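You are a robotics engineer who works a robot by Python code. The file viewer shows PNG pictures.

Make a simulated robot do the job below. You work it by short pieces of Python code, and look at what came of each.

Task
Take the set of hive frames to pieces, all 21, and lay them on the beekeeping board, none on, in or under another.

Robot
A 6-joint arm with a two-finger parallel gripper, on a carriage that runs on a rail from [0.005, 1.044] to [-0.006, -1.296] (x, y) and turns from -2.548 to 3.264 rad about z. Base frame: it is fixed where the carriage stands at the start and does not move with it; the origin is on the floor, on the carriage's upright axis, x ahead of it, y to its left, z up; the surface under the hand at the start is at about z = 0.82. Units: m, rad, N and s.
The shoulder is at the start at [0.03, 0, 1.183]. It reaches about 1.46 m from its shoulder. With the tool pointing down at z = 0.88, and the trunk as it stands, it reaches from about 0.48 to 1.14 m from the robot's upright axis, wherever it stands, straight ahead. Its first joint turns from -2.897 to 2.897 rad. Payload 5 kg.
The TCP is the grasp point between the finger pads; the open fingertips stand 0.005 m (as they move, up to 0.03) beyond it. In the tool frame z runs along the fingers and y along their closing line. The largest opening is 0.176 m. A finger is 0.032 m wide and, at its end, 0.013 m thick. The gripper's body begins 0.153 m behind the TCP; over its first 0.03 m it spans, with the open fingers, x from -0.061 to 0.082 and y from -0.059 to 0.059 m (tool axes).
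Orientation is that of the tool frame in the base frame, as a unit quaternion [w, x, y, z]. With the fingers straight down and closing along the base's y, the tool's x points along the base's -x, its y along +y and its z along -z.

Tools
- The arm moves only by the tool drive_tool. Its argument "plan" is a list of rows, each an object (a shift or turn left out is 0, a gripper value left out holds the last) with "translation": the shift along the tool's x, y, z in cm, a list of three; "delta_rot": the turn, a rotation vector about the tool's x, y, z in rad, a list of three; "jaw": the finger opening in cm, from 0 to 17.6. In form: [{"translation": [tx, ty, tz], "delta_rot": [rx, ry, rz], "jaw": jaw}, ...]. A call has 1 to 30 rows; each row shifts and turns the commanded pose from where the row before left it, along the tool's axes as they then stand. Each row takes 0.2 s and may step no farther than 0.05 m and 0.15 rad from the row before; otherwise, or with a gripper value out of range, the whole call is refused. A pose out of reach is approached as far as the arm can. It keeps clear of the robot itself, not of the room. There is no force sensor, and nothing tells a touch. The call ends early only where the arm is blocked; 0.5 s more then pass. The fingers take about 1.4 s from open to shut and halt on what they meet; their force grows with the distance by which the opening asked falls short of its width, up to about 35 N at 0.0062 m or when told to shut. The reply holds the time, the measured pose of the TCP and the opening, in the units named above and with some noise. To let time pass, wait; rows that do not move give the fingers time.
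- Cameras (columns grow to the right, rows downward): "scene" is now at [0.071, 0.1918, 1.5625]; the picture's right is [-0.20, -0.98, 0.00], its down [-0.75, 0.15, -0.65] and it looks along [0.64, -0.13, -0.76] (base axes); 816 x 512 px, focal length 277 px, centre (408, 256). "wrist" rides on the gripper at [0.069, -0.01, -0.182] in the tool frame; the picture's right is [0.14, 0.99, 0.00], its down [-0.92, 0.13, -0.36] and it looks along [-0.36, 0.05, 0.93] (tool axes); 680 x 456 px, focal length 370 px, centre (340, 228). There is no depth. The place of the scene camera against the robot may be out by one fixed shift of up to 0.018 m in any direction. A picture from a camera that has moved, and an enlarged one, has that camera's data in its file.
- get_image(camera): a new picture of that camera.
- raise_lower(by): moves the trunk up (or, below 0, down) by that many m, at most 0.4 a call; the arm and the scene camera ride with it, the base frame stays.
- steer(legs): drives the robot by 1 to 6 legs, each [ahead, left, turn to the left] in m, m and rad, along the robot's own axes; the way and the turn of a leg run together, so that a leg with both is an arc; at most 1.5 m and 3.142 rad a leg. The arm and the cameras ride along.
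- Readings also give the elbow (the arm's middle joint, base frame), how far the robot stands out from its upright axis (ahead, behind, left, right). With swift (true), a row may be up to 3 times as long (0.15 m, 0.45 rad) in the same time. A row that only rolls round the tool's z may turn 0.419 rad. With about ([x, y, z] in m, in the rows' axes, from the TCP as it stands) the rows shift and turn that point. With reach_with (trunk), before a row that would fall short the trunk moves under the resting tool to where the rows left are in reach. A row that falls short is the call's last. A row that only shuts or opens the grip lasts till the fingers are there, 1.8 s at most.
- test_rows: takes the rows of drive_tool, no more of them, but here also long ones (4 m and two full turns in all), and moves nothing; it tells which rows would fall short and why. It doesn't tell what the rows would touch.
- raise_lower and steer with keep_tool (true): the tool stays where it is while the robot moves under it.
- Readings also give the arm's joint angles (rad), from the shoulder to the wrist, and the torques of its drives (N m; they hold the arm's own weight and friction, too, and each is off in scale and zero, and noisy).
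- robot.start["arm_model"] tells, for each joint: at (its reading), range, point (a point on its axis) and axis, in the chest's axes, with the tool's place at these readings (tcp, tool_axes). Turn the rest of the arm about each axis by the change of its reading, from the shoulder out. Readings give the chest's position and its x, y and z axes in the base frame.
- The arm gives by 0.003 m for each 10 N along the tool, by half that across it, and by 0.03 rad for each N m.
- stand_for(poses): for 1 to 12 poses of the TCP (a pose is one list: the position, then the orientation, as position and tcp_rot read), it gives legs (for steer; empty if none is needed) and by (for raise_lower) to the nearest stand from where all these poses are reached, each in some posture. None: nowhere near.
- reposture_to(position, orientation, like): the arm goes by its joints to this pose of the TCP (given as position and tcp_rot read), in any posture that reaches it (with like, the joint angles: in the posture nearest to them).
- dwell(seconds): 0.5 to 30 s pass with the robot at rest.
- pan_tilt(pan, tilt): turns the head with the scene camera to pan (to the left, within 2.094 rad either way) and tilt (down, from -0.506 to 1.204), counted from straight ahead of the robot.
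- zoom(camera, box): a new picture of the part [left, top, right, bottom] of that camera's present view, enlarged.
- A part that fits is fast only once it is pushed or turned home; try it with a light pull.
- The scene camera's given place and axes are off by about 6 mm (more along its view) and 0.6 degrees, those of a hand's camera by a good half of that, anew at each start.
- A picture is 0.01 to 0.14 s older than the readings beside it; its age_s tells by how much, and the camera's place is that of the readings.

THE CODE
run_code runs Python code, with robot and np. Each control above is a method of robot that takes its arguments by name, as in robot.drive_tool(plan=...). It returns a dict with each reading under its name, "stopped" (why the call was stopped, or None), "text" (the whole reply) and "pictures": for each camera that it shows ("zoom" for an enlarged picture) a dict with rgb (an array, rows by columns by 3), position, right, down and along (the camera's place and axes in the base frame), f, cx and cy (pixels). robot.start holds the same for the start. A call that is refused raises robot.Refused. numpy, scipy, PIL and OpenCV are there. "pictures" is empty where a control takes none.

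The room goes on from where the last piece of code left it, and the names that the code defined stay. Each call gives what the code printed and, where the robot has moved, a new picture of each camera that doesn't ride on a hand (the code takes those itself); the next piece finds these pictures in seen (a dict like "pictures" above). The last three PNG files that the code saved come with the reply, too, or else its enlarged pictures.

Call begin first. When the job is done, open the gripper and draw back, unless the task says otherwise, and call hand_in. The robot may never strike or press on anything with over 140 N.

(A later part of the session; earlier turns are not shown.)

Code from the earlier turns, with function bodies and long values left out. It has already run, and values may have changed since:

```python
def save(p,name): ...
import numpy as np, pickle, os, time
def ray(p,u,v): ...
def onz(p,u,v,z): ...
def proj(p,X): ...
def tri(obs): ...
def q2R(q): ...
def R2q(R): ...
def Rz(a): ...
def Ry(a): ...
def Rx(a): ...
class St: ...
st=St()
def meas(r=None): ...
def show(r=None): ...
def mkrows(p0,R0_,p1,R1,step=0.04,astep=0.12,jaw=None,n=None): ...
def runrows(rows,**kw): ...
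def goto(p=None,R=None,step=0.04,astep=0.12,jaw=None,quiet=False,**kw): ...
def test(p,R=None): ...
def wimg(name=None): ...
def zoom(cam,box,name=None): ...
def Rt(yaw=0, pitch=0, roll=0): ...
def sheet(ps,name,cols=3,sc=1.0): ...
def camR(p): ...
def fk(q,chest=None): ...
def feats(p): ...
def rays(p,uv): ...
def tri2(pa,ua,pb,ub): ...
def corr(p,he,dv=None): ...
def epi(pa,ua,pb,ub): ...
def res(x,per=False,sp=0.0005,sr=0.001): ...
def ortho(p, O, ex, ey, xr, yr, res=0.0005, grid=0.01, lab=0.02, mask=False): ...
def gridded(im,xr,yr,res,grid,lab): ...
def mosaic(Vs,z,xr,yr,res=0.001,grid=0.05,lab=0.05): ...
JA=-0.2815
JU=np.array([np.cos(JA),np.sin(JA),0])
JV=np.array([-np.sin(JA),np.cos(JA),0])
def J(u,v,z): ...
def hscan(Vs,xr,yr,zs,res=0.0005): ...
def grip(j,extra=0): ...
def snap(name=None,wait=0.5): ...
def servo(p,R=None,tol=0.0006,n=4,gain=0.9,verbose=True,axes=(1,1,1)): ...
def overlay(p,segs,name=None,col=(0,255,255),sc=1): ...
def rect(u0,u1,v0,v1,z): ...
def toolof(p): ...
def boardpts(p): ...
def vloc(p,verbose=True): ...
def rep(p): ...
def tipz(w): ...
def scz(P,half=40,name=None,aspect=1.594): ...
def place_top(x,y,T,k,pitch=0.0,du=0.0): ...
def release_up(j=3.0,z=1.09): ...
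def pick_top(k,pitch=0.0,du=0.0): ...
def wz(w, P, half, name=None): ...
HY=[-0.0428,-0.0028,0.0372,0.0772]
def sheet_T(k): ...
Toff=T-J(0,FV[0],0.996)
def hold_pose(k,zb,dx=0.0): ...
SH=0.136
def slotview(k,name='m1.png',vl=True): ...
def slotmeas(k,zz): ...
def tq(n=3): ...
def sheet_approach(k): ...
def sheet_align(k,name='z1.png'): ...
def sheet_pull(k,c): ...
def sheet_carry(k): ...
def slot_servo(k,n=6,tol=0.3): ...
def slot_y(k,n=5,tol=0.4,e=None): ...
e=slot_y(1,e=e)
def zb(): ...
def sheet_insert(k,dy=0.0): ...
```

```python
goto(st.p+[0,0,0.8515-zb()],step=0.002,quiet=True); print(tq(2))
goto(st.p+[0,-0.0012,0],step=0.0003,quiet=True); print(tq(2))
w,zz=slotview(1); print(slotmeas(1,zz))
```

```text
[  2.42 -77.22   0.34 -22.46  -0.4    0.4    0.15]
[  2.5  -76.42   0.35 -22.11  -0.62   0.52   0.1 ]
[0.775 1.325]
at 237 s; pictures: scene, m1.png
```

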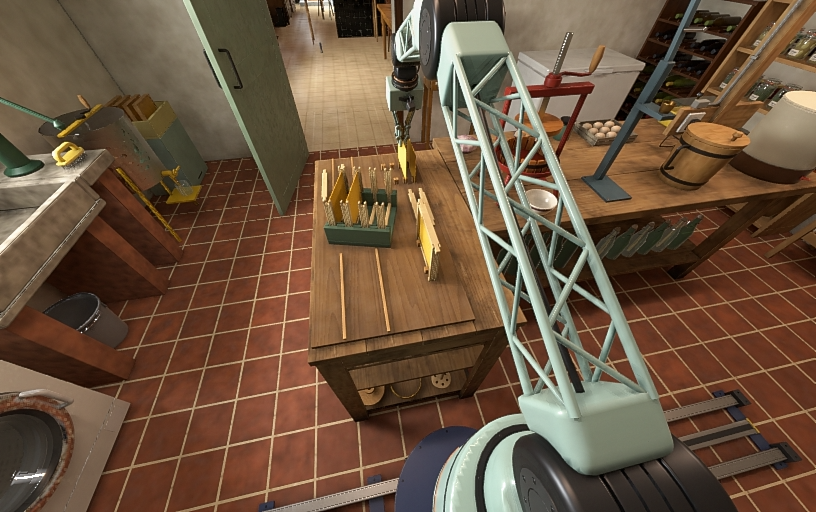

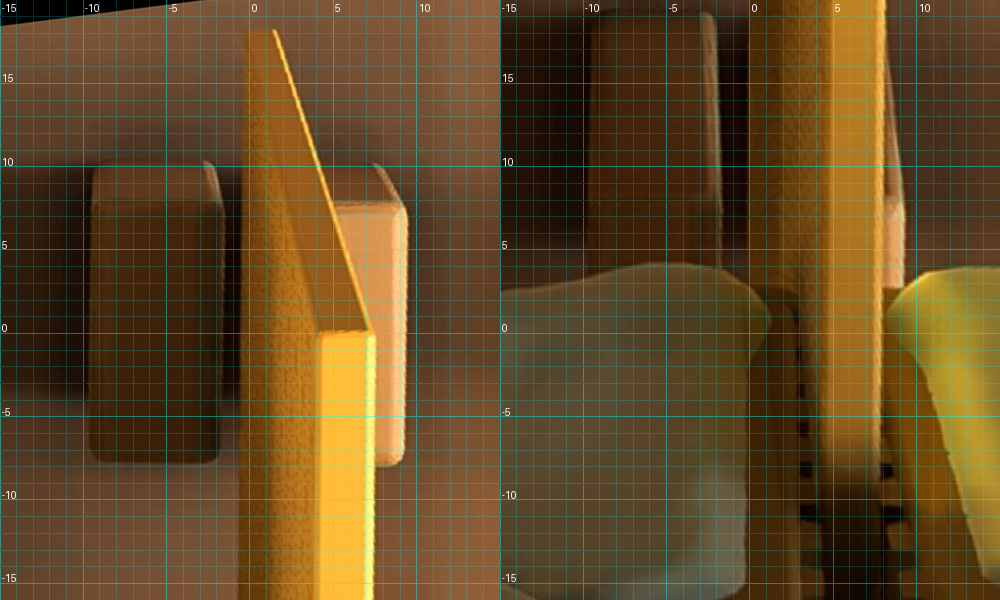

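```python
goto(st.p+[0,0,0.8565-zb()],step=0.002,quiet=True); print(tq(2))
goto(st.p+[0,0,0.8545-zb()],step=0.001,quiet=True); print(tq(2))
w,zz=slotview(1); e=slotmeas(1,zz); print(e)
e=slot_y(1,e=e)
```

```text
[  2.14 -79.47   0.35 -23.63  -0.42  -0.12   0.14]
[  2.22 -79.74   0.24 -23.73  -0.41  -0.07   0.15]
[-1.625 -0.975]
slot err [-0.325  0.375]
at 241 s; pictures: scene, m1.png
```

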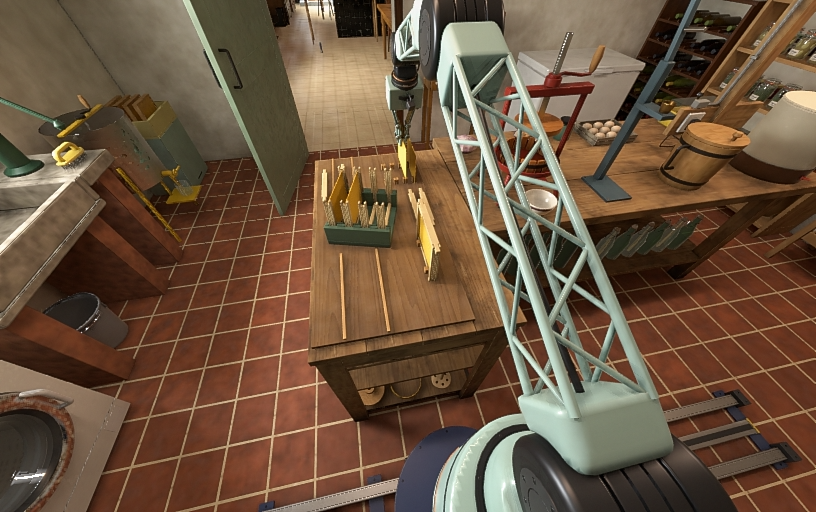

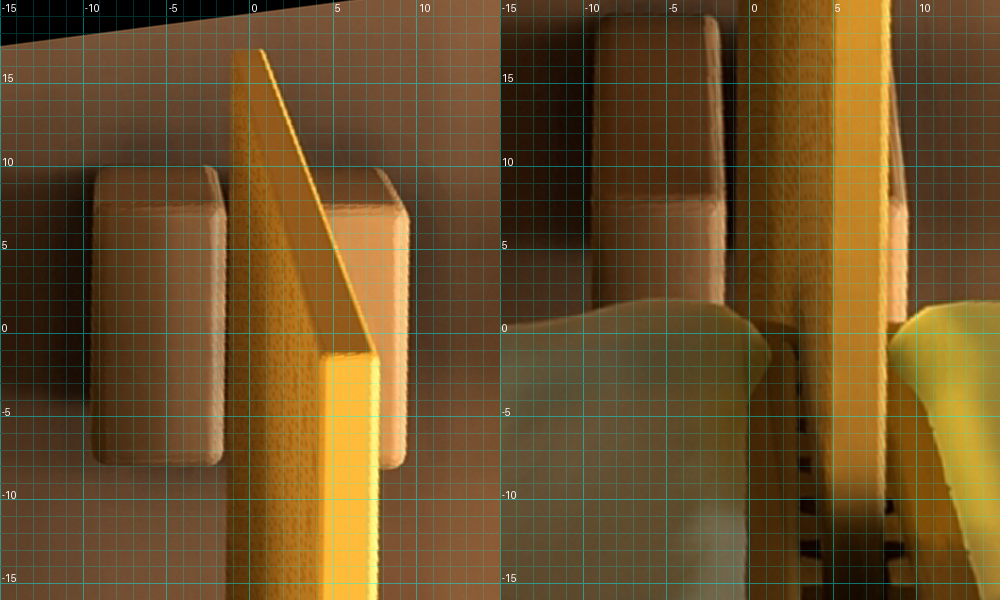

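```python
t0=tq(3)[1]
for i in range(2):
    goto(st.p+[0,0,-0.0012],quiet=True); w,zz=slotview(1); e=slotmeas(1,zz); d=tq(2)[1]-t0; print(round(zb(),4),e,round(d,2))
    if np.abs(e).max()>0.5: break
```

```text
0.8533 [0.975 1.625] 0.14
at 244 s; pictures: scene, m1.png
```

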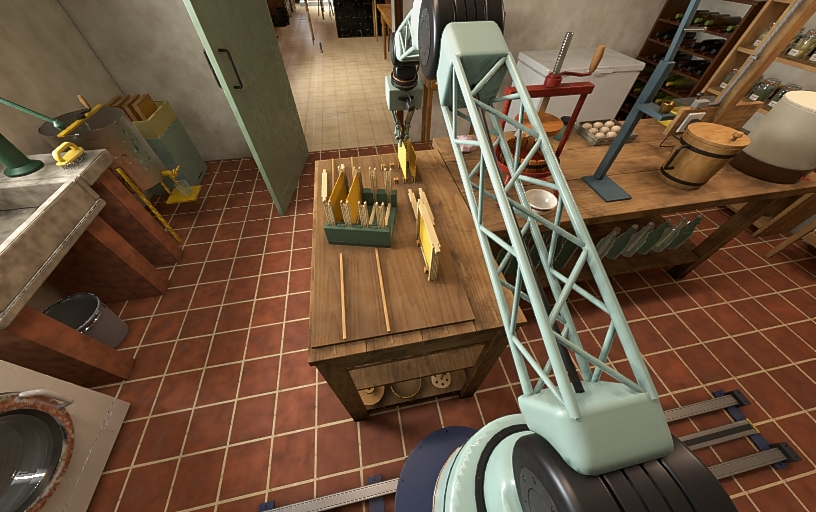

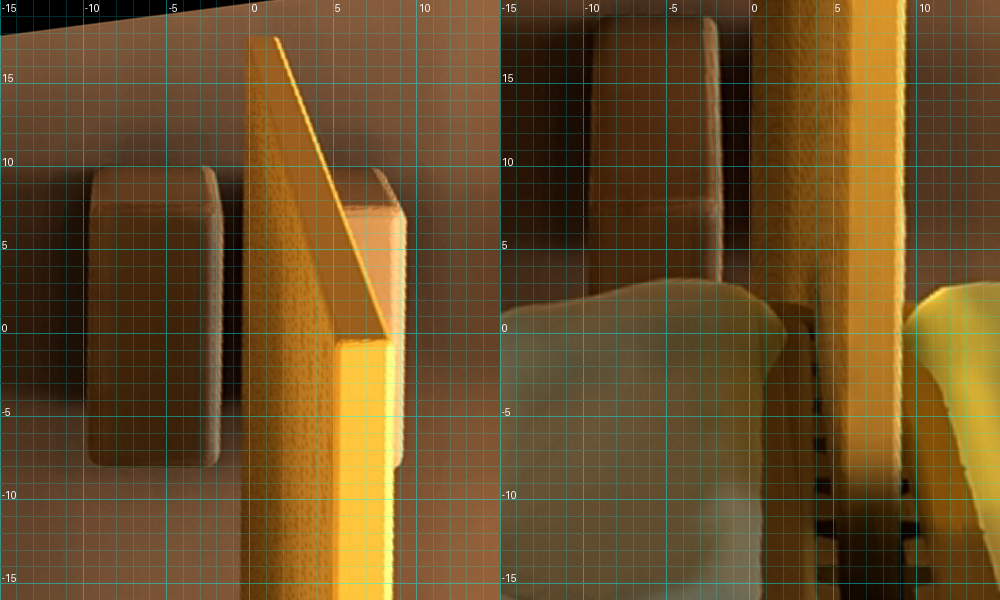

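```python
def ystep(k,dy,dyaw=0):
    goto(st.p+[0,dy,0.0015],Rz(dyaw)@st.R,quiet=True); goto(st.p+[0,0,0.0015],quiet=True); goto(st.p+[0,0,-0.0015],quiet=True); goto(st.p+[0,0,-0.0015],quiet=True)
    w,zz=slotview(k); e=slotmeas(k,zz); print('dy',dy*1000,'->',e); return e
e=ystep(1,-0.0003)
for i in range(4):
    if e.mean()>0.2: e=ystep(1,-min(0.0004,e.mean()/1000*0.7))
```

```text
dy -0.3 -> [-0.275  0.675]
at 246 s; pictures: scene, m1.png
```

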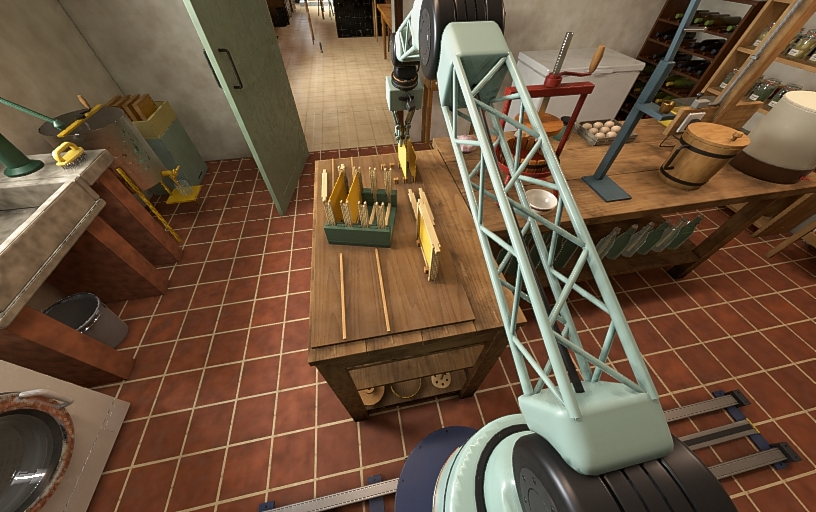

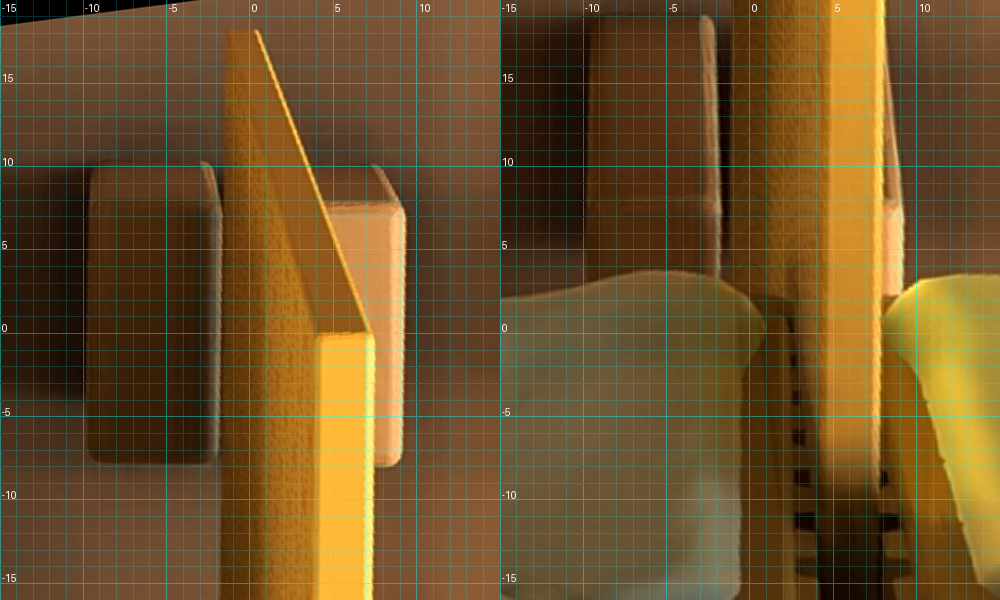

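```python
def sheet_insert(k):
    t0=tq(3)[1]
    for z in (0.8505,0.8485,0.846,0.842):
        goto(st.p+[0,0,z-zb()],step=0.0015,quiet=True); d=tq(2)[1]-t0; print(round(zb(),4),round(d,2))
        if d>2.8: print('landed on a block'); return False
    goto(st.p+[0,0,0.8275-zb()],step=0.002,quiet=True); print(round(zb(),4),round(tq(2)[1]-t0,2))
    return True
ok=sheet_insert(1)
w,zz=slotview(1); scz([1.15,HY[1],0.88],42,'z2.png')
```

```text
0.8505 0.39
0.8485 0.13
0.846 0.09
0.842 -0.51
0.8275 -0.1
at 255 s; pictures: scene, m1.png, z2.png
```

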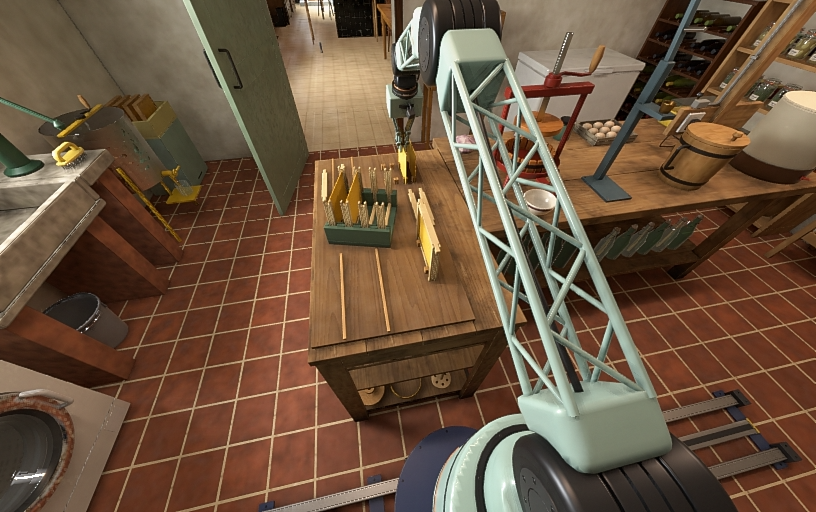

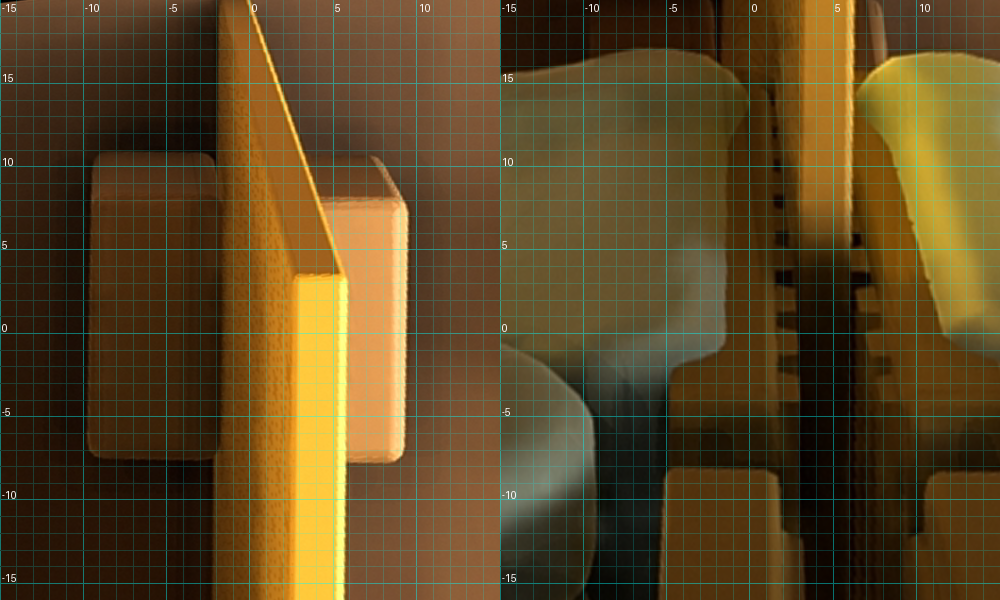

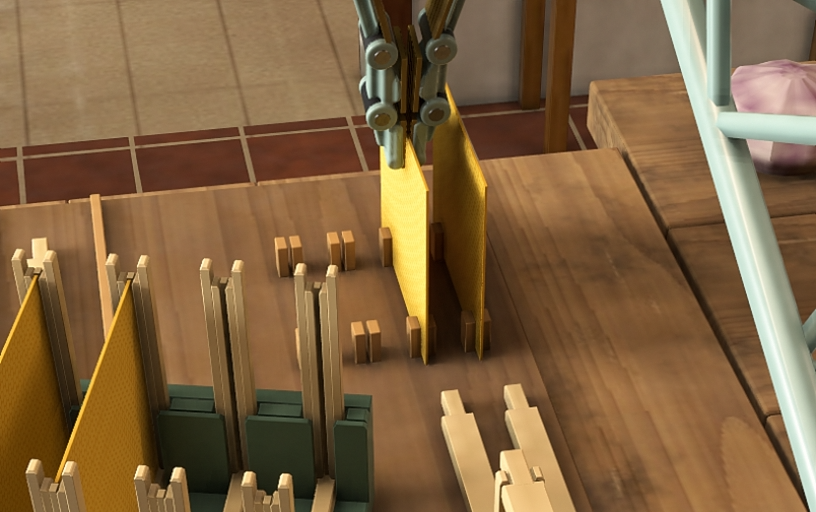

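```python
def sheet_release():
    goto(st.p+[0,0,0.8265-zb()],quiet=True)
    grip(1.8); goto(st.p+[0,0,0.04],step=0.008,quiet=True); goto([st.p[0]-0.03,st.p[1],1.10],step=0.03)
sheet_release()
T=sheet_approach(2); c=sheet_align(2,'z0.png'); assert abs(c[1])<2.5 and abs(c[0])<0.02
z=sheet_pull(2,c); save(z,'z1.png')
sheet_carry(2)
goto(st.p+[0,0,0.8545-zb()],step=0.001,quiet=True)
w,zz=slotview(2); e=slotmeas(2,zz); print(e)
```

```text
t 259.1 p [ 1.1393 -0.0047  1.1042] err mm [-1.1 -1.7  4.2] rot err [ 0.001 -0.007  0.001] w 0.018 stop None
t 264.0 p [0.8694 0.2218 1.0027] err mm [ 0.1 -3.5  2.8] rot err [-0.001 -0.001  0.002] w 0.0197 stop None
sheet centre at the fingers mm 1.02, slope 0.0045 [1.3 1.3 1.2 1.2 1.2 1.2 1.2 1.2 1.2 1.2]
grip 0.002
t 275.1 p [0.8707 0.2264 1.1821] err mm [ 1.  -0.3  2.2] rot err [-0.001 -0.003 -0.001] w 0.002 stop None
t 282.1 p [1.1726 0.0353 0.9989] err mm [ 2.2 -1.   1.5] rot err [ 0.001 -0.003  0.003] w 0.002 stop None
[-0.575 -0.575]
at 284 s; pictures: scene, z0.png, z1.png, m1.png
```

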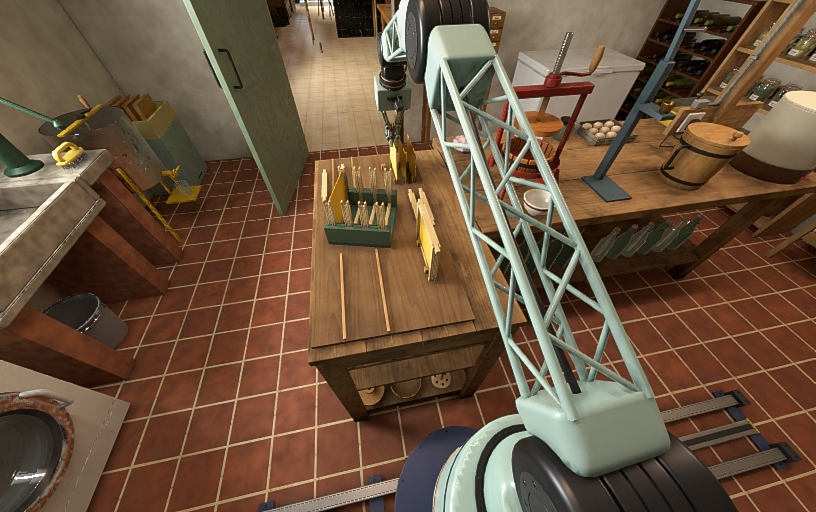

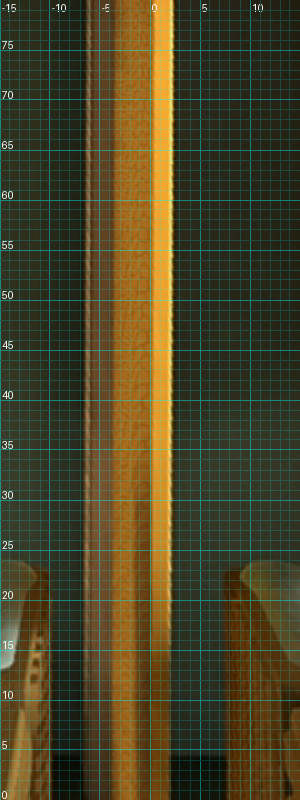

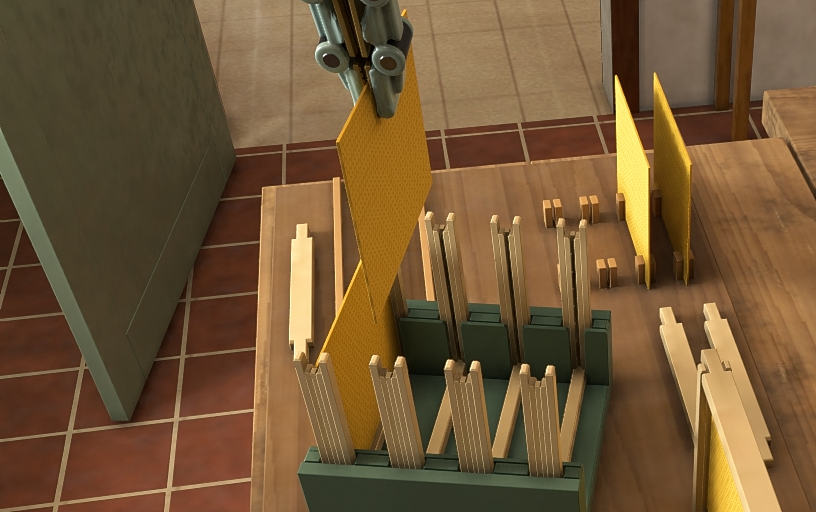

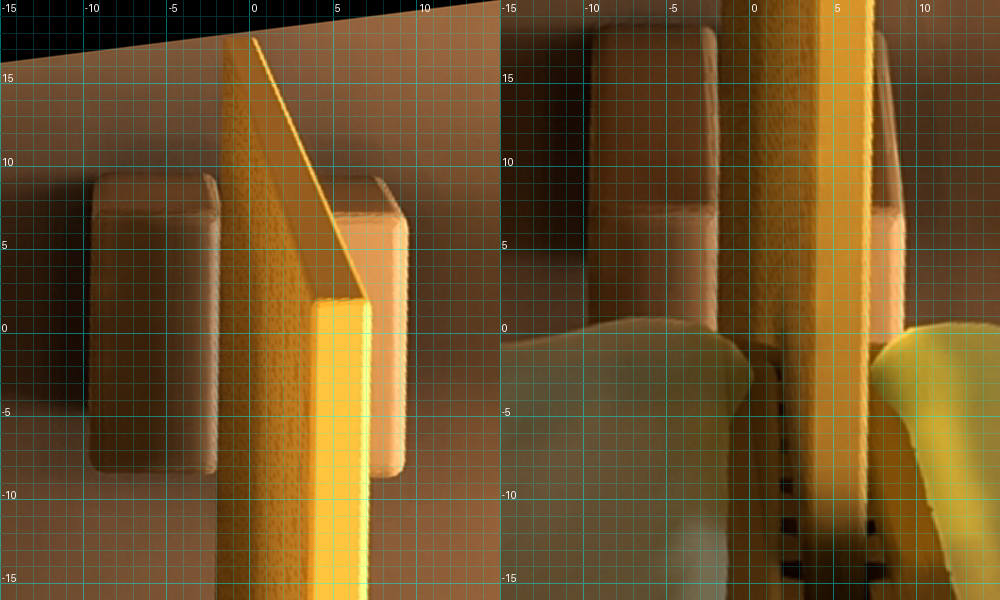

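```python
def centre(k,e,n=8):
    for i in range(n):
        if np.abs(e).max()<0.42 or (abs(e.mean())<0.15 and np.abs(e).max()<0.55): return e,True
        if np.abs(e).max()>3.6: return e,False
        m=-e.mean()/1000
        e=ystep(k,np.sign(m)*max(0.0002,min(abs(m)*0.7,max(0.0004,abs(m)-0.001))))
    return e,False
e,ok=centre(2,e)
if ok: ok=sheet_insert(2)
print(ok); scz([1.15,HY[2],0.88],42,'z2.png')
```

```text
dy 0.4 -> [0.825 1.175]
dy -0.4 -> [-0.325  0.375]
0.8505 3.48
landed on a block
False
at 292 s; pictures: scene, m1.png, z2.png
```

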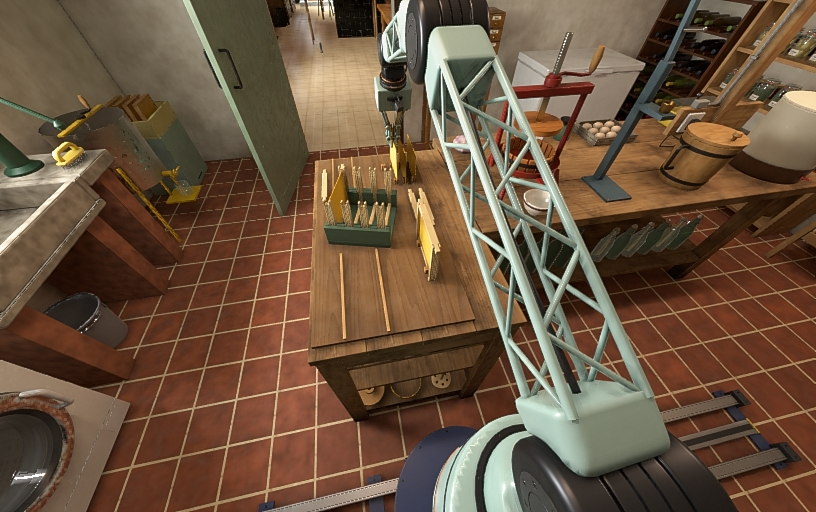

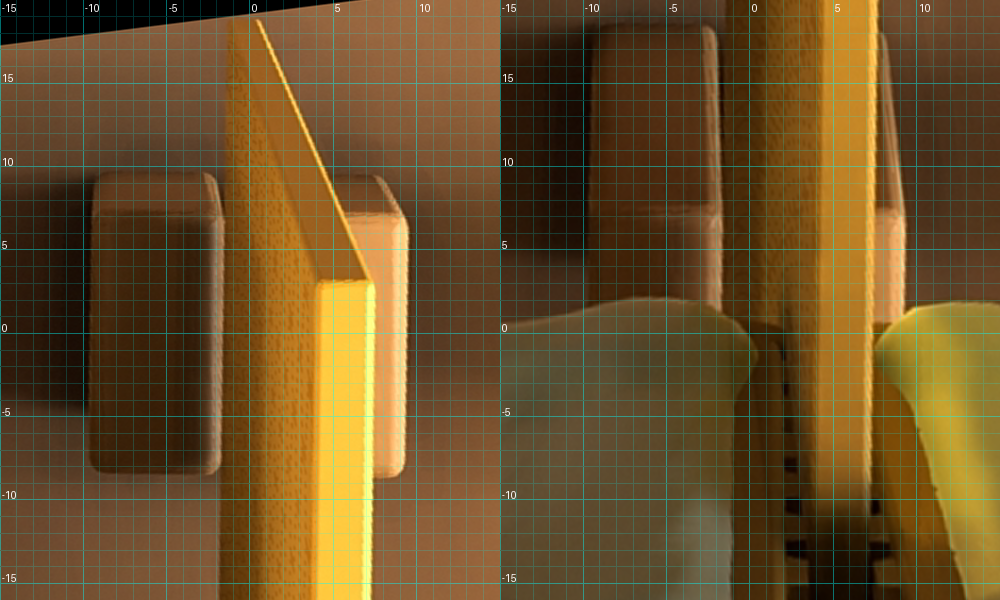

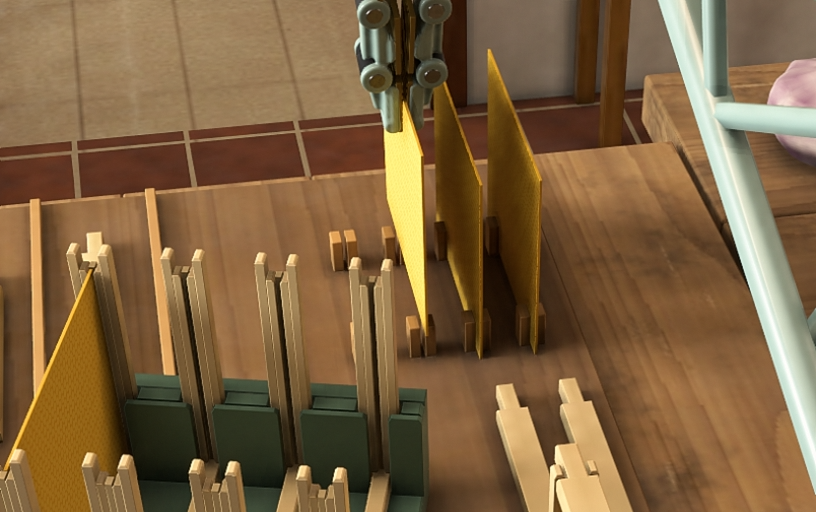

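```python
w,zz=slotview(2,'m0.png'); print(slotmeas(2,zz))
goto(st.p+[0,0,0.8565-zb()],step=0.002,quiet=True); goto(st.p+[0,0,0.8540-zb()],step=0.001,quiet=True)
w,zz=slotview(2); e=slotmeas(2,zz); print(e,tq(2))
```

```text
[-1.575 -1.025]
[-0.475 -0.425] [  2.2  -79.94   0.19 -23.92  -0.42   0.02   0.12]
at 295 s; pictures: scene, m0.png, m1.png
```

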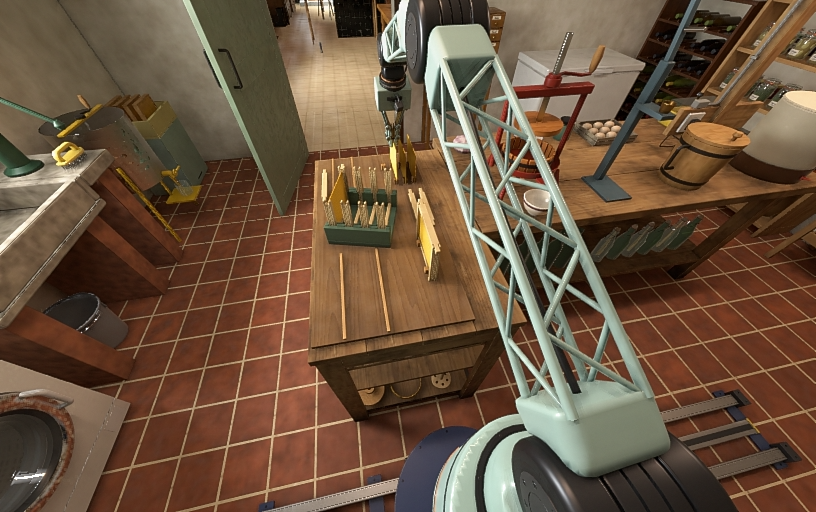

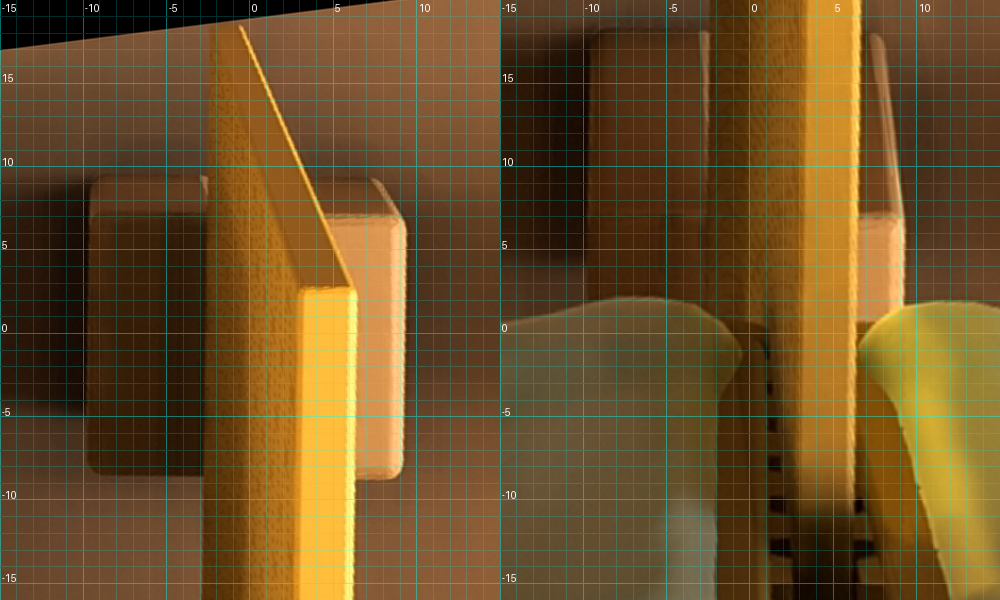

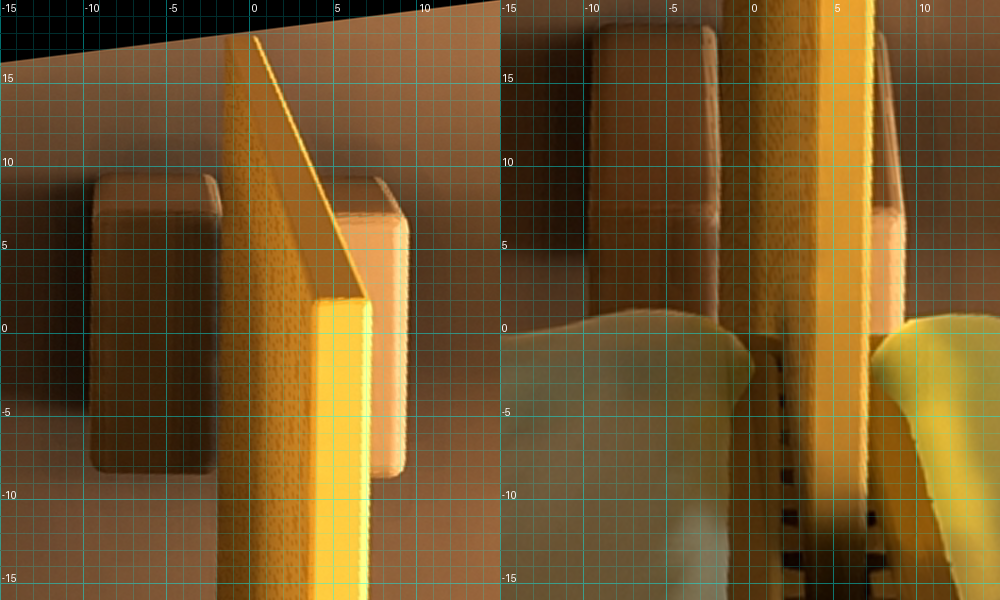

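```python
def rolltrim(dy):
    Wc=st.p-st.R[:,2]*0.333; L=Wc[2]-0.854; Q=Rx(dy/L)
    goto(Wc+Q@(st.p-Wc),Q@st.R,quiet=True)
rolltrim(0.00045)
w,zz=slotview(2); e=slotmeas(2,zz); print(e)
```

```text
[-0.525 -0.425]
at 296 s; pictures: scene, m1.png
```

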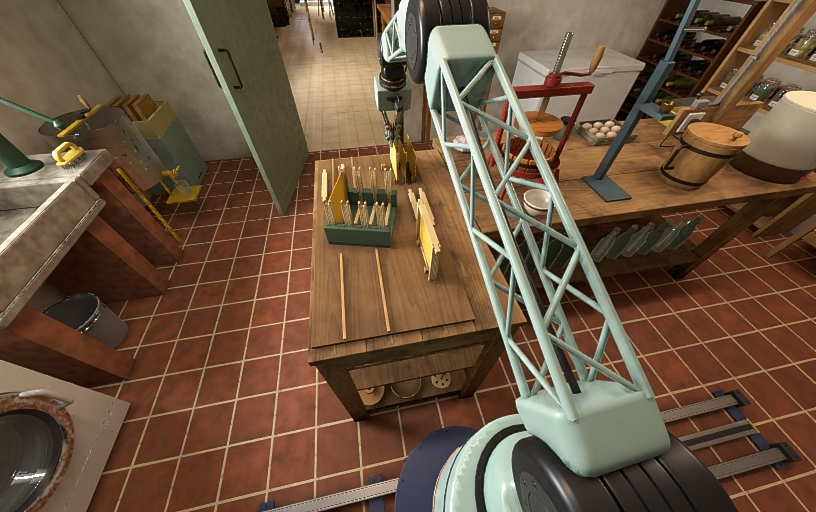

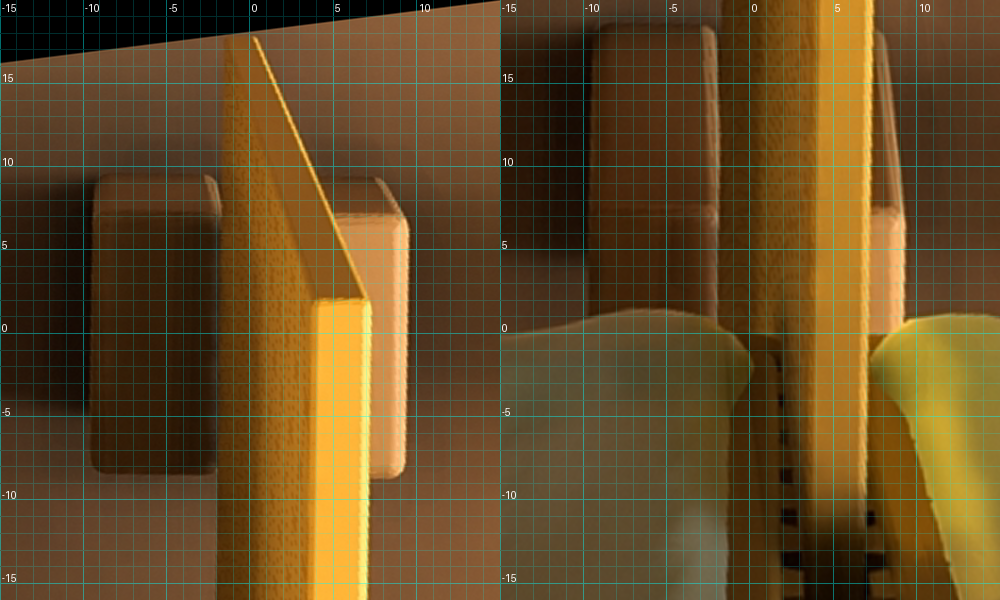

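```python
def insert_retry(k,n=6):
    t0=tq(3)[1]
    for i in range(n):
        landed=False
        for z in (0.8525,0.851,0.8495,0.848,0.846,0.843):
            goto(st.p+[0,0,z-zb()],step=0.002,quiet=True); d=tq(2)[1]-t0
            if d>2.5: landed=True; break
        if not landed:
            goto(st.p+[0,0,0.8275-zb()],step=0.002,quiet=True); print('in',round(tq(2)[1]-t0,2)); return True
        w,zz=slotview(k); e=slotmeas(k,zz); print('try',i,'landed at',round(zb(),4),round(d,1),e)
        goto(st.p+[0,0,0.8560-zb()],step=0.003,quiet=True)
        goto(st.p+[0,-np.clip(e.mean(),-2,2)/1000*0.5,0],quiet=True)
        goto(st.p+[0,0,0.8540-zb()],step=0.002,quiet=True)
    return False
ok=insert_retry(2,4); print(ok)
w,zz=slotview(2); scz([1.15,HY[2],0.88],42,'z2.png')
```

```text
try 0 landed at 0.851 4.7 [-0.475  0.125]
in 2.39
True
at 311 s; pictures: scene, m1.png, z2.png
```

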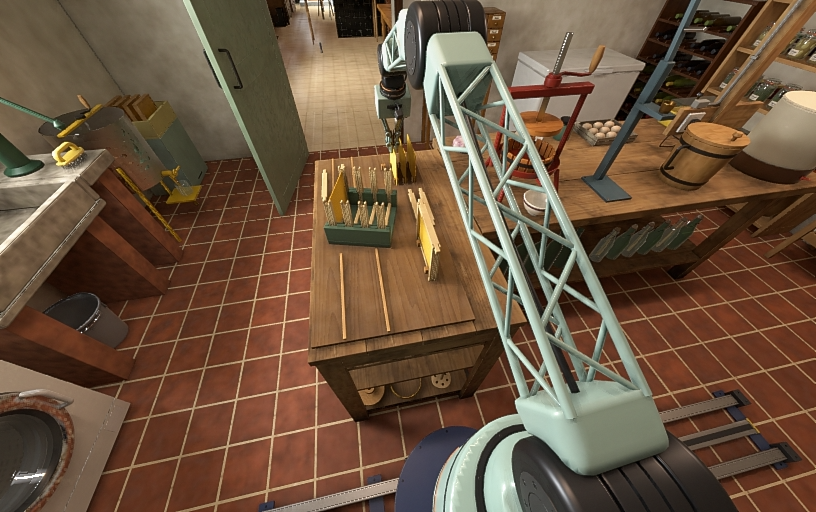

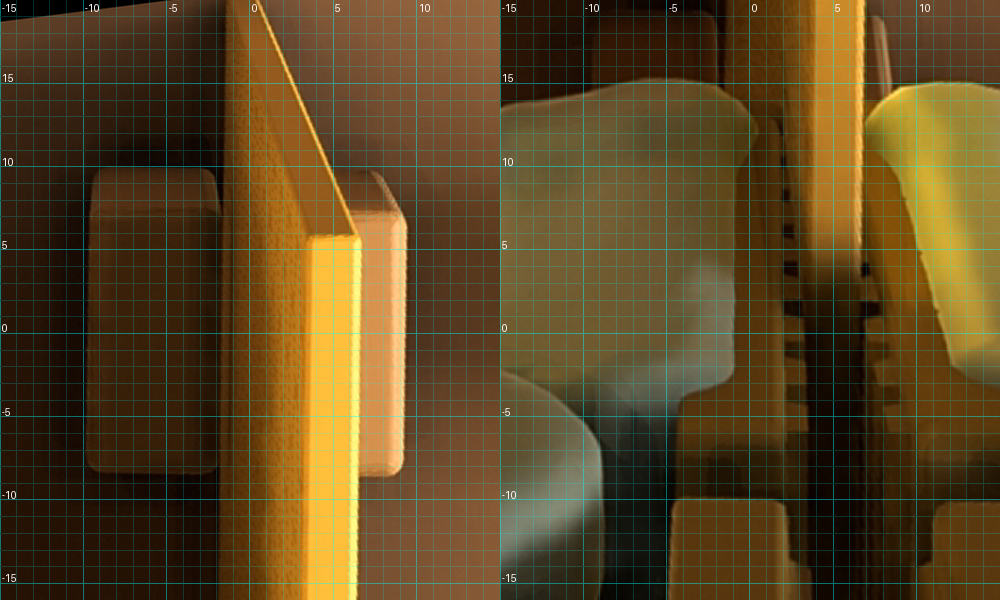

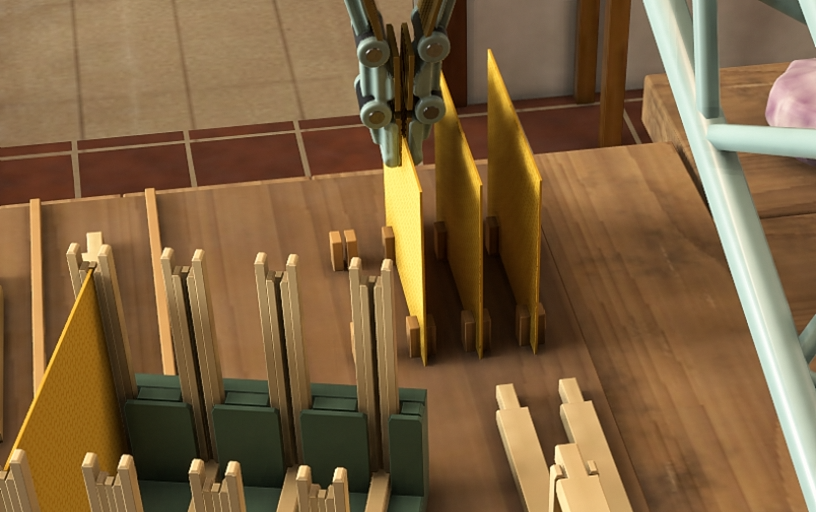

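```python
def sheet_release():
    grip(1.8); goto(st.p+[0,0,0.04],step=0.008,quiet=True); goto([st.p[0]-0.03,st.p[1],1.10],step=0.03)
sheet_release()
T=sheet_approach(3); c=sheet_align(3,'z0.png'); assert abs(c[1])<2.5 and abs(c[0])<0.02
z=sheet_pull(3,c); save(z,'z1.png')
sheet_carry(3)
goto(st.p+[0,0,0.8550-zb()],step=0.001,quiet=True)
w,zz=slotview(3); e=slotmeas(3,zz); print(e)
```

```text
t 314.6 p [1.1404 0.0354 1.0997] err mm [ 0.  -1.3 -0.3] rot err [-0.002 -0.003  0.003] w 0.0179 stop None
t 319.7 p [0.8856 0.2756 1.    ] err mm [ 1.  -2.5  0.1] rot err [ 0.    -0.001  0.005] w 0.02 stop None
sheet centre at the fingers mm -0.40, slope 0.0065 [ 0.1  0.1  0.1 -0.  -0.  -0.  -0.1 -0.1 -0.1 -0.2]
grip 0.0019
t 330.5 p [0.8864 0.2755 1.1801] err mm [ 1.8 -2.7  0.2] rot err [-0.001 -0.001  0.   ] w 0.0019 stop None
t 337.3 p [1.173  0.0759 0.9975] err mm [ 2.6 -0.4  0.1] rot err [-0.     0.003  0.001] w 0.0019 stop None
[-0.325 -0.275]
at 339 s; pictures: scene, z0.png, z1.png, m1.png
```

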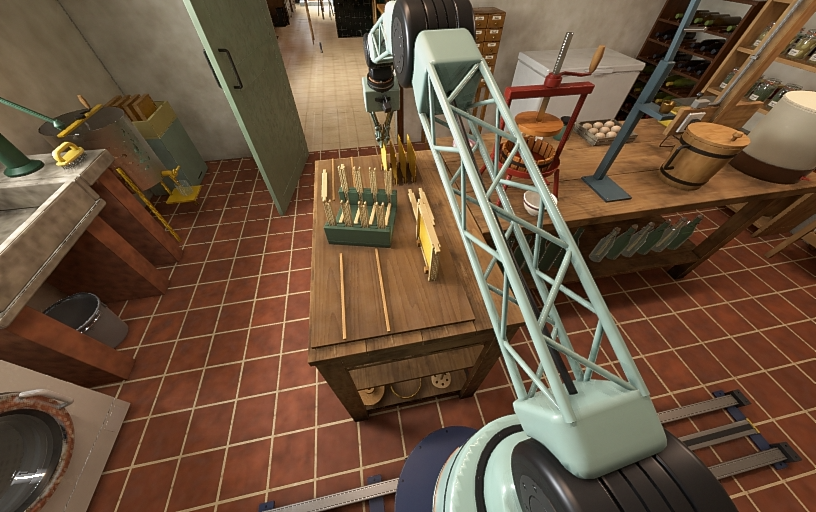

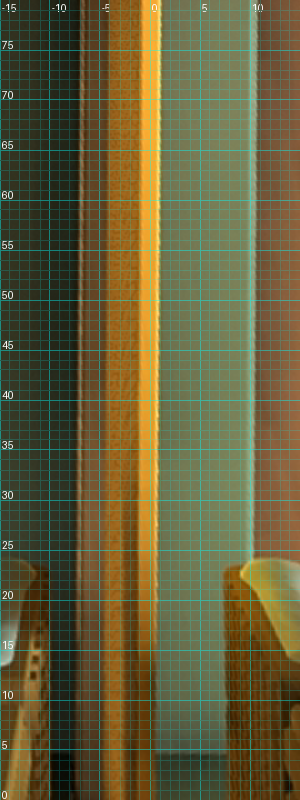

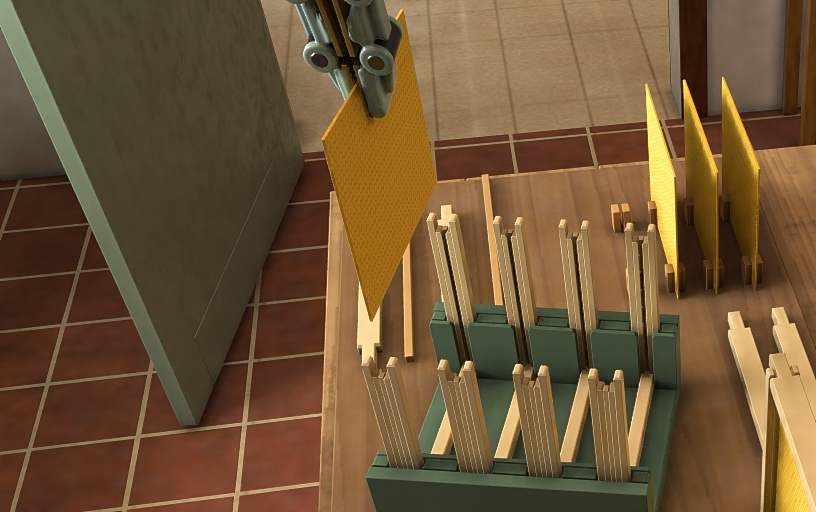

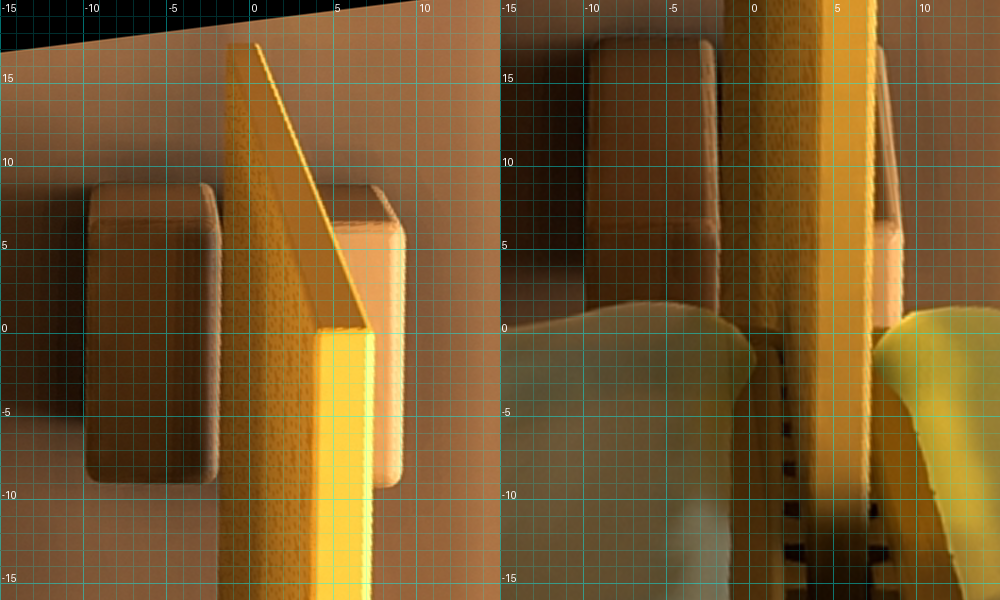

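```python
ok=insert_retry(3,5); print(ok)
w,zz=slotview(3); scz([1.15,HY[3],0.88],42,'z2.png')
```

```text
in 4.33
True
at 349 s; pictures: scene, m1.png, z2.png
```

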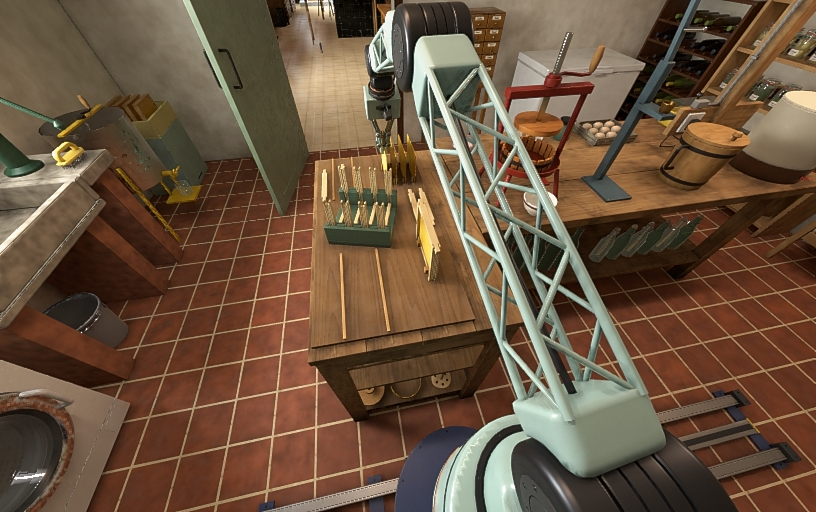

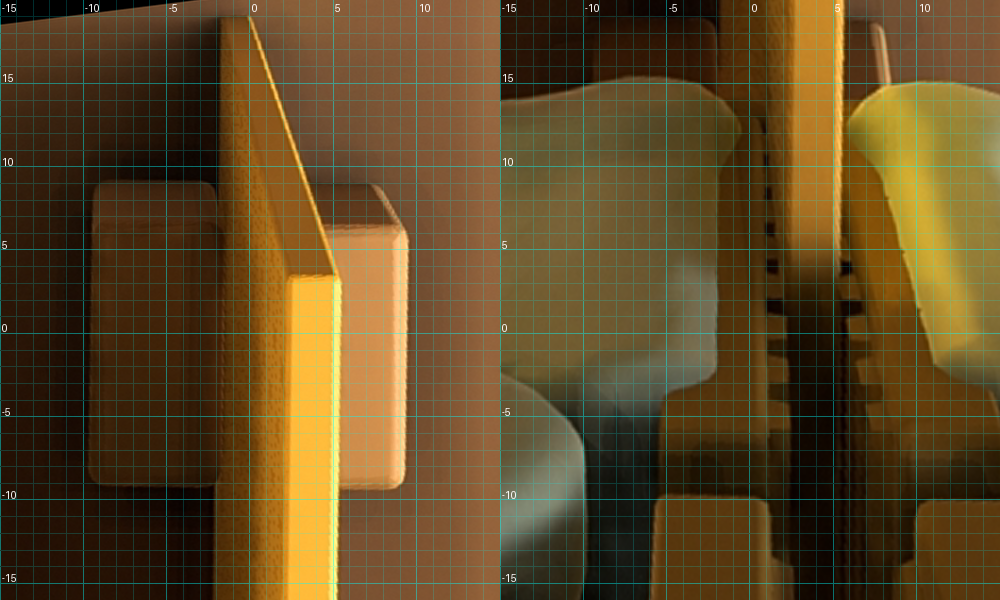

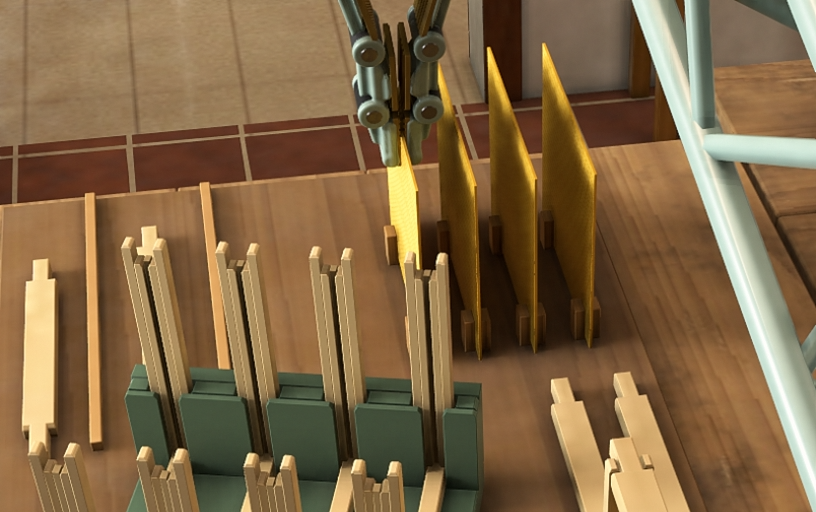

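```python
sheet_release()
goto(J(0.03,0.0,1.10),Rt(JA,0.0),jaw=17.6); va=vloc(snap(wait=0.8))
goto(J(0.0,-0.1,1.09),Rt(JA+1.57,0.25)); vb=vloc(snap(wait=0.8))
sheet([va,vb],'m1.png',2)
z=wz(vb,J(0.07,-0.07,0.87),75,'z1.png')
ortho(va,J(0,0,0.860),JU,JV,(-0.13,0.13),(-0.125,0.125),0.0003).save('m2.png')
```

```text
t 352.9 p [1.1415 0.0755 1.1023] err mm [ 1.1 -0.8  2.3] rot err [ 0.001 -0.003  0.001] w 0.018 stop None
t 354.8 p [0.8972 0.1881 1.102 ] err mm [ 0.4 -0.6  2. ] rot err [-0.001 -0.008  0.001] w 0.1759 stop None
   vloc n 254 [-1.1  0.2 -0.1  2.9  0.2  0.4] med 0.22
t 358.9 p [0.8411 0.0996 1.0917] err mm [ 0.9 -1.3  1.7] rot err [ 0.    -0.003  0.   ] w 0.1759 stop None
   vloc n 823 [ 0.7  0.   0.4 -0.4  0.  -2.2] med 0.29
at 360 s; pictures: scene, m1.png, z1.png, m2.png
```

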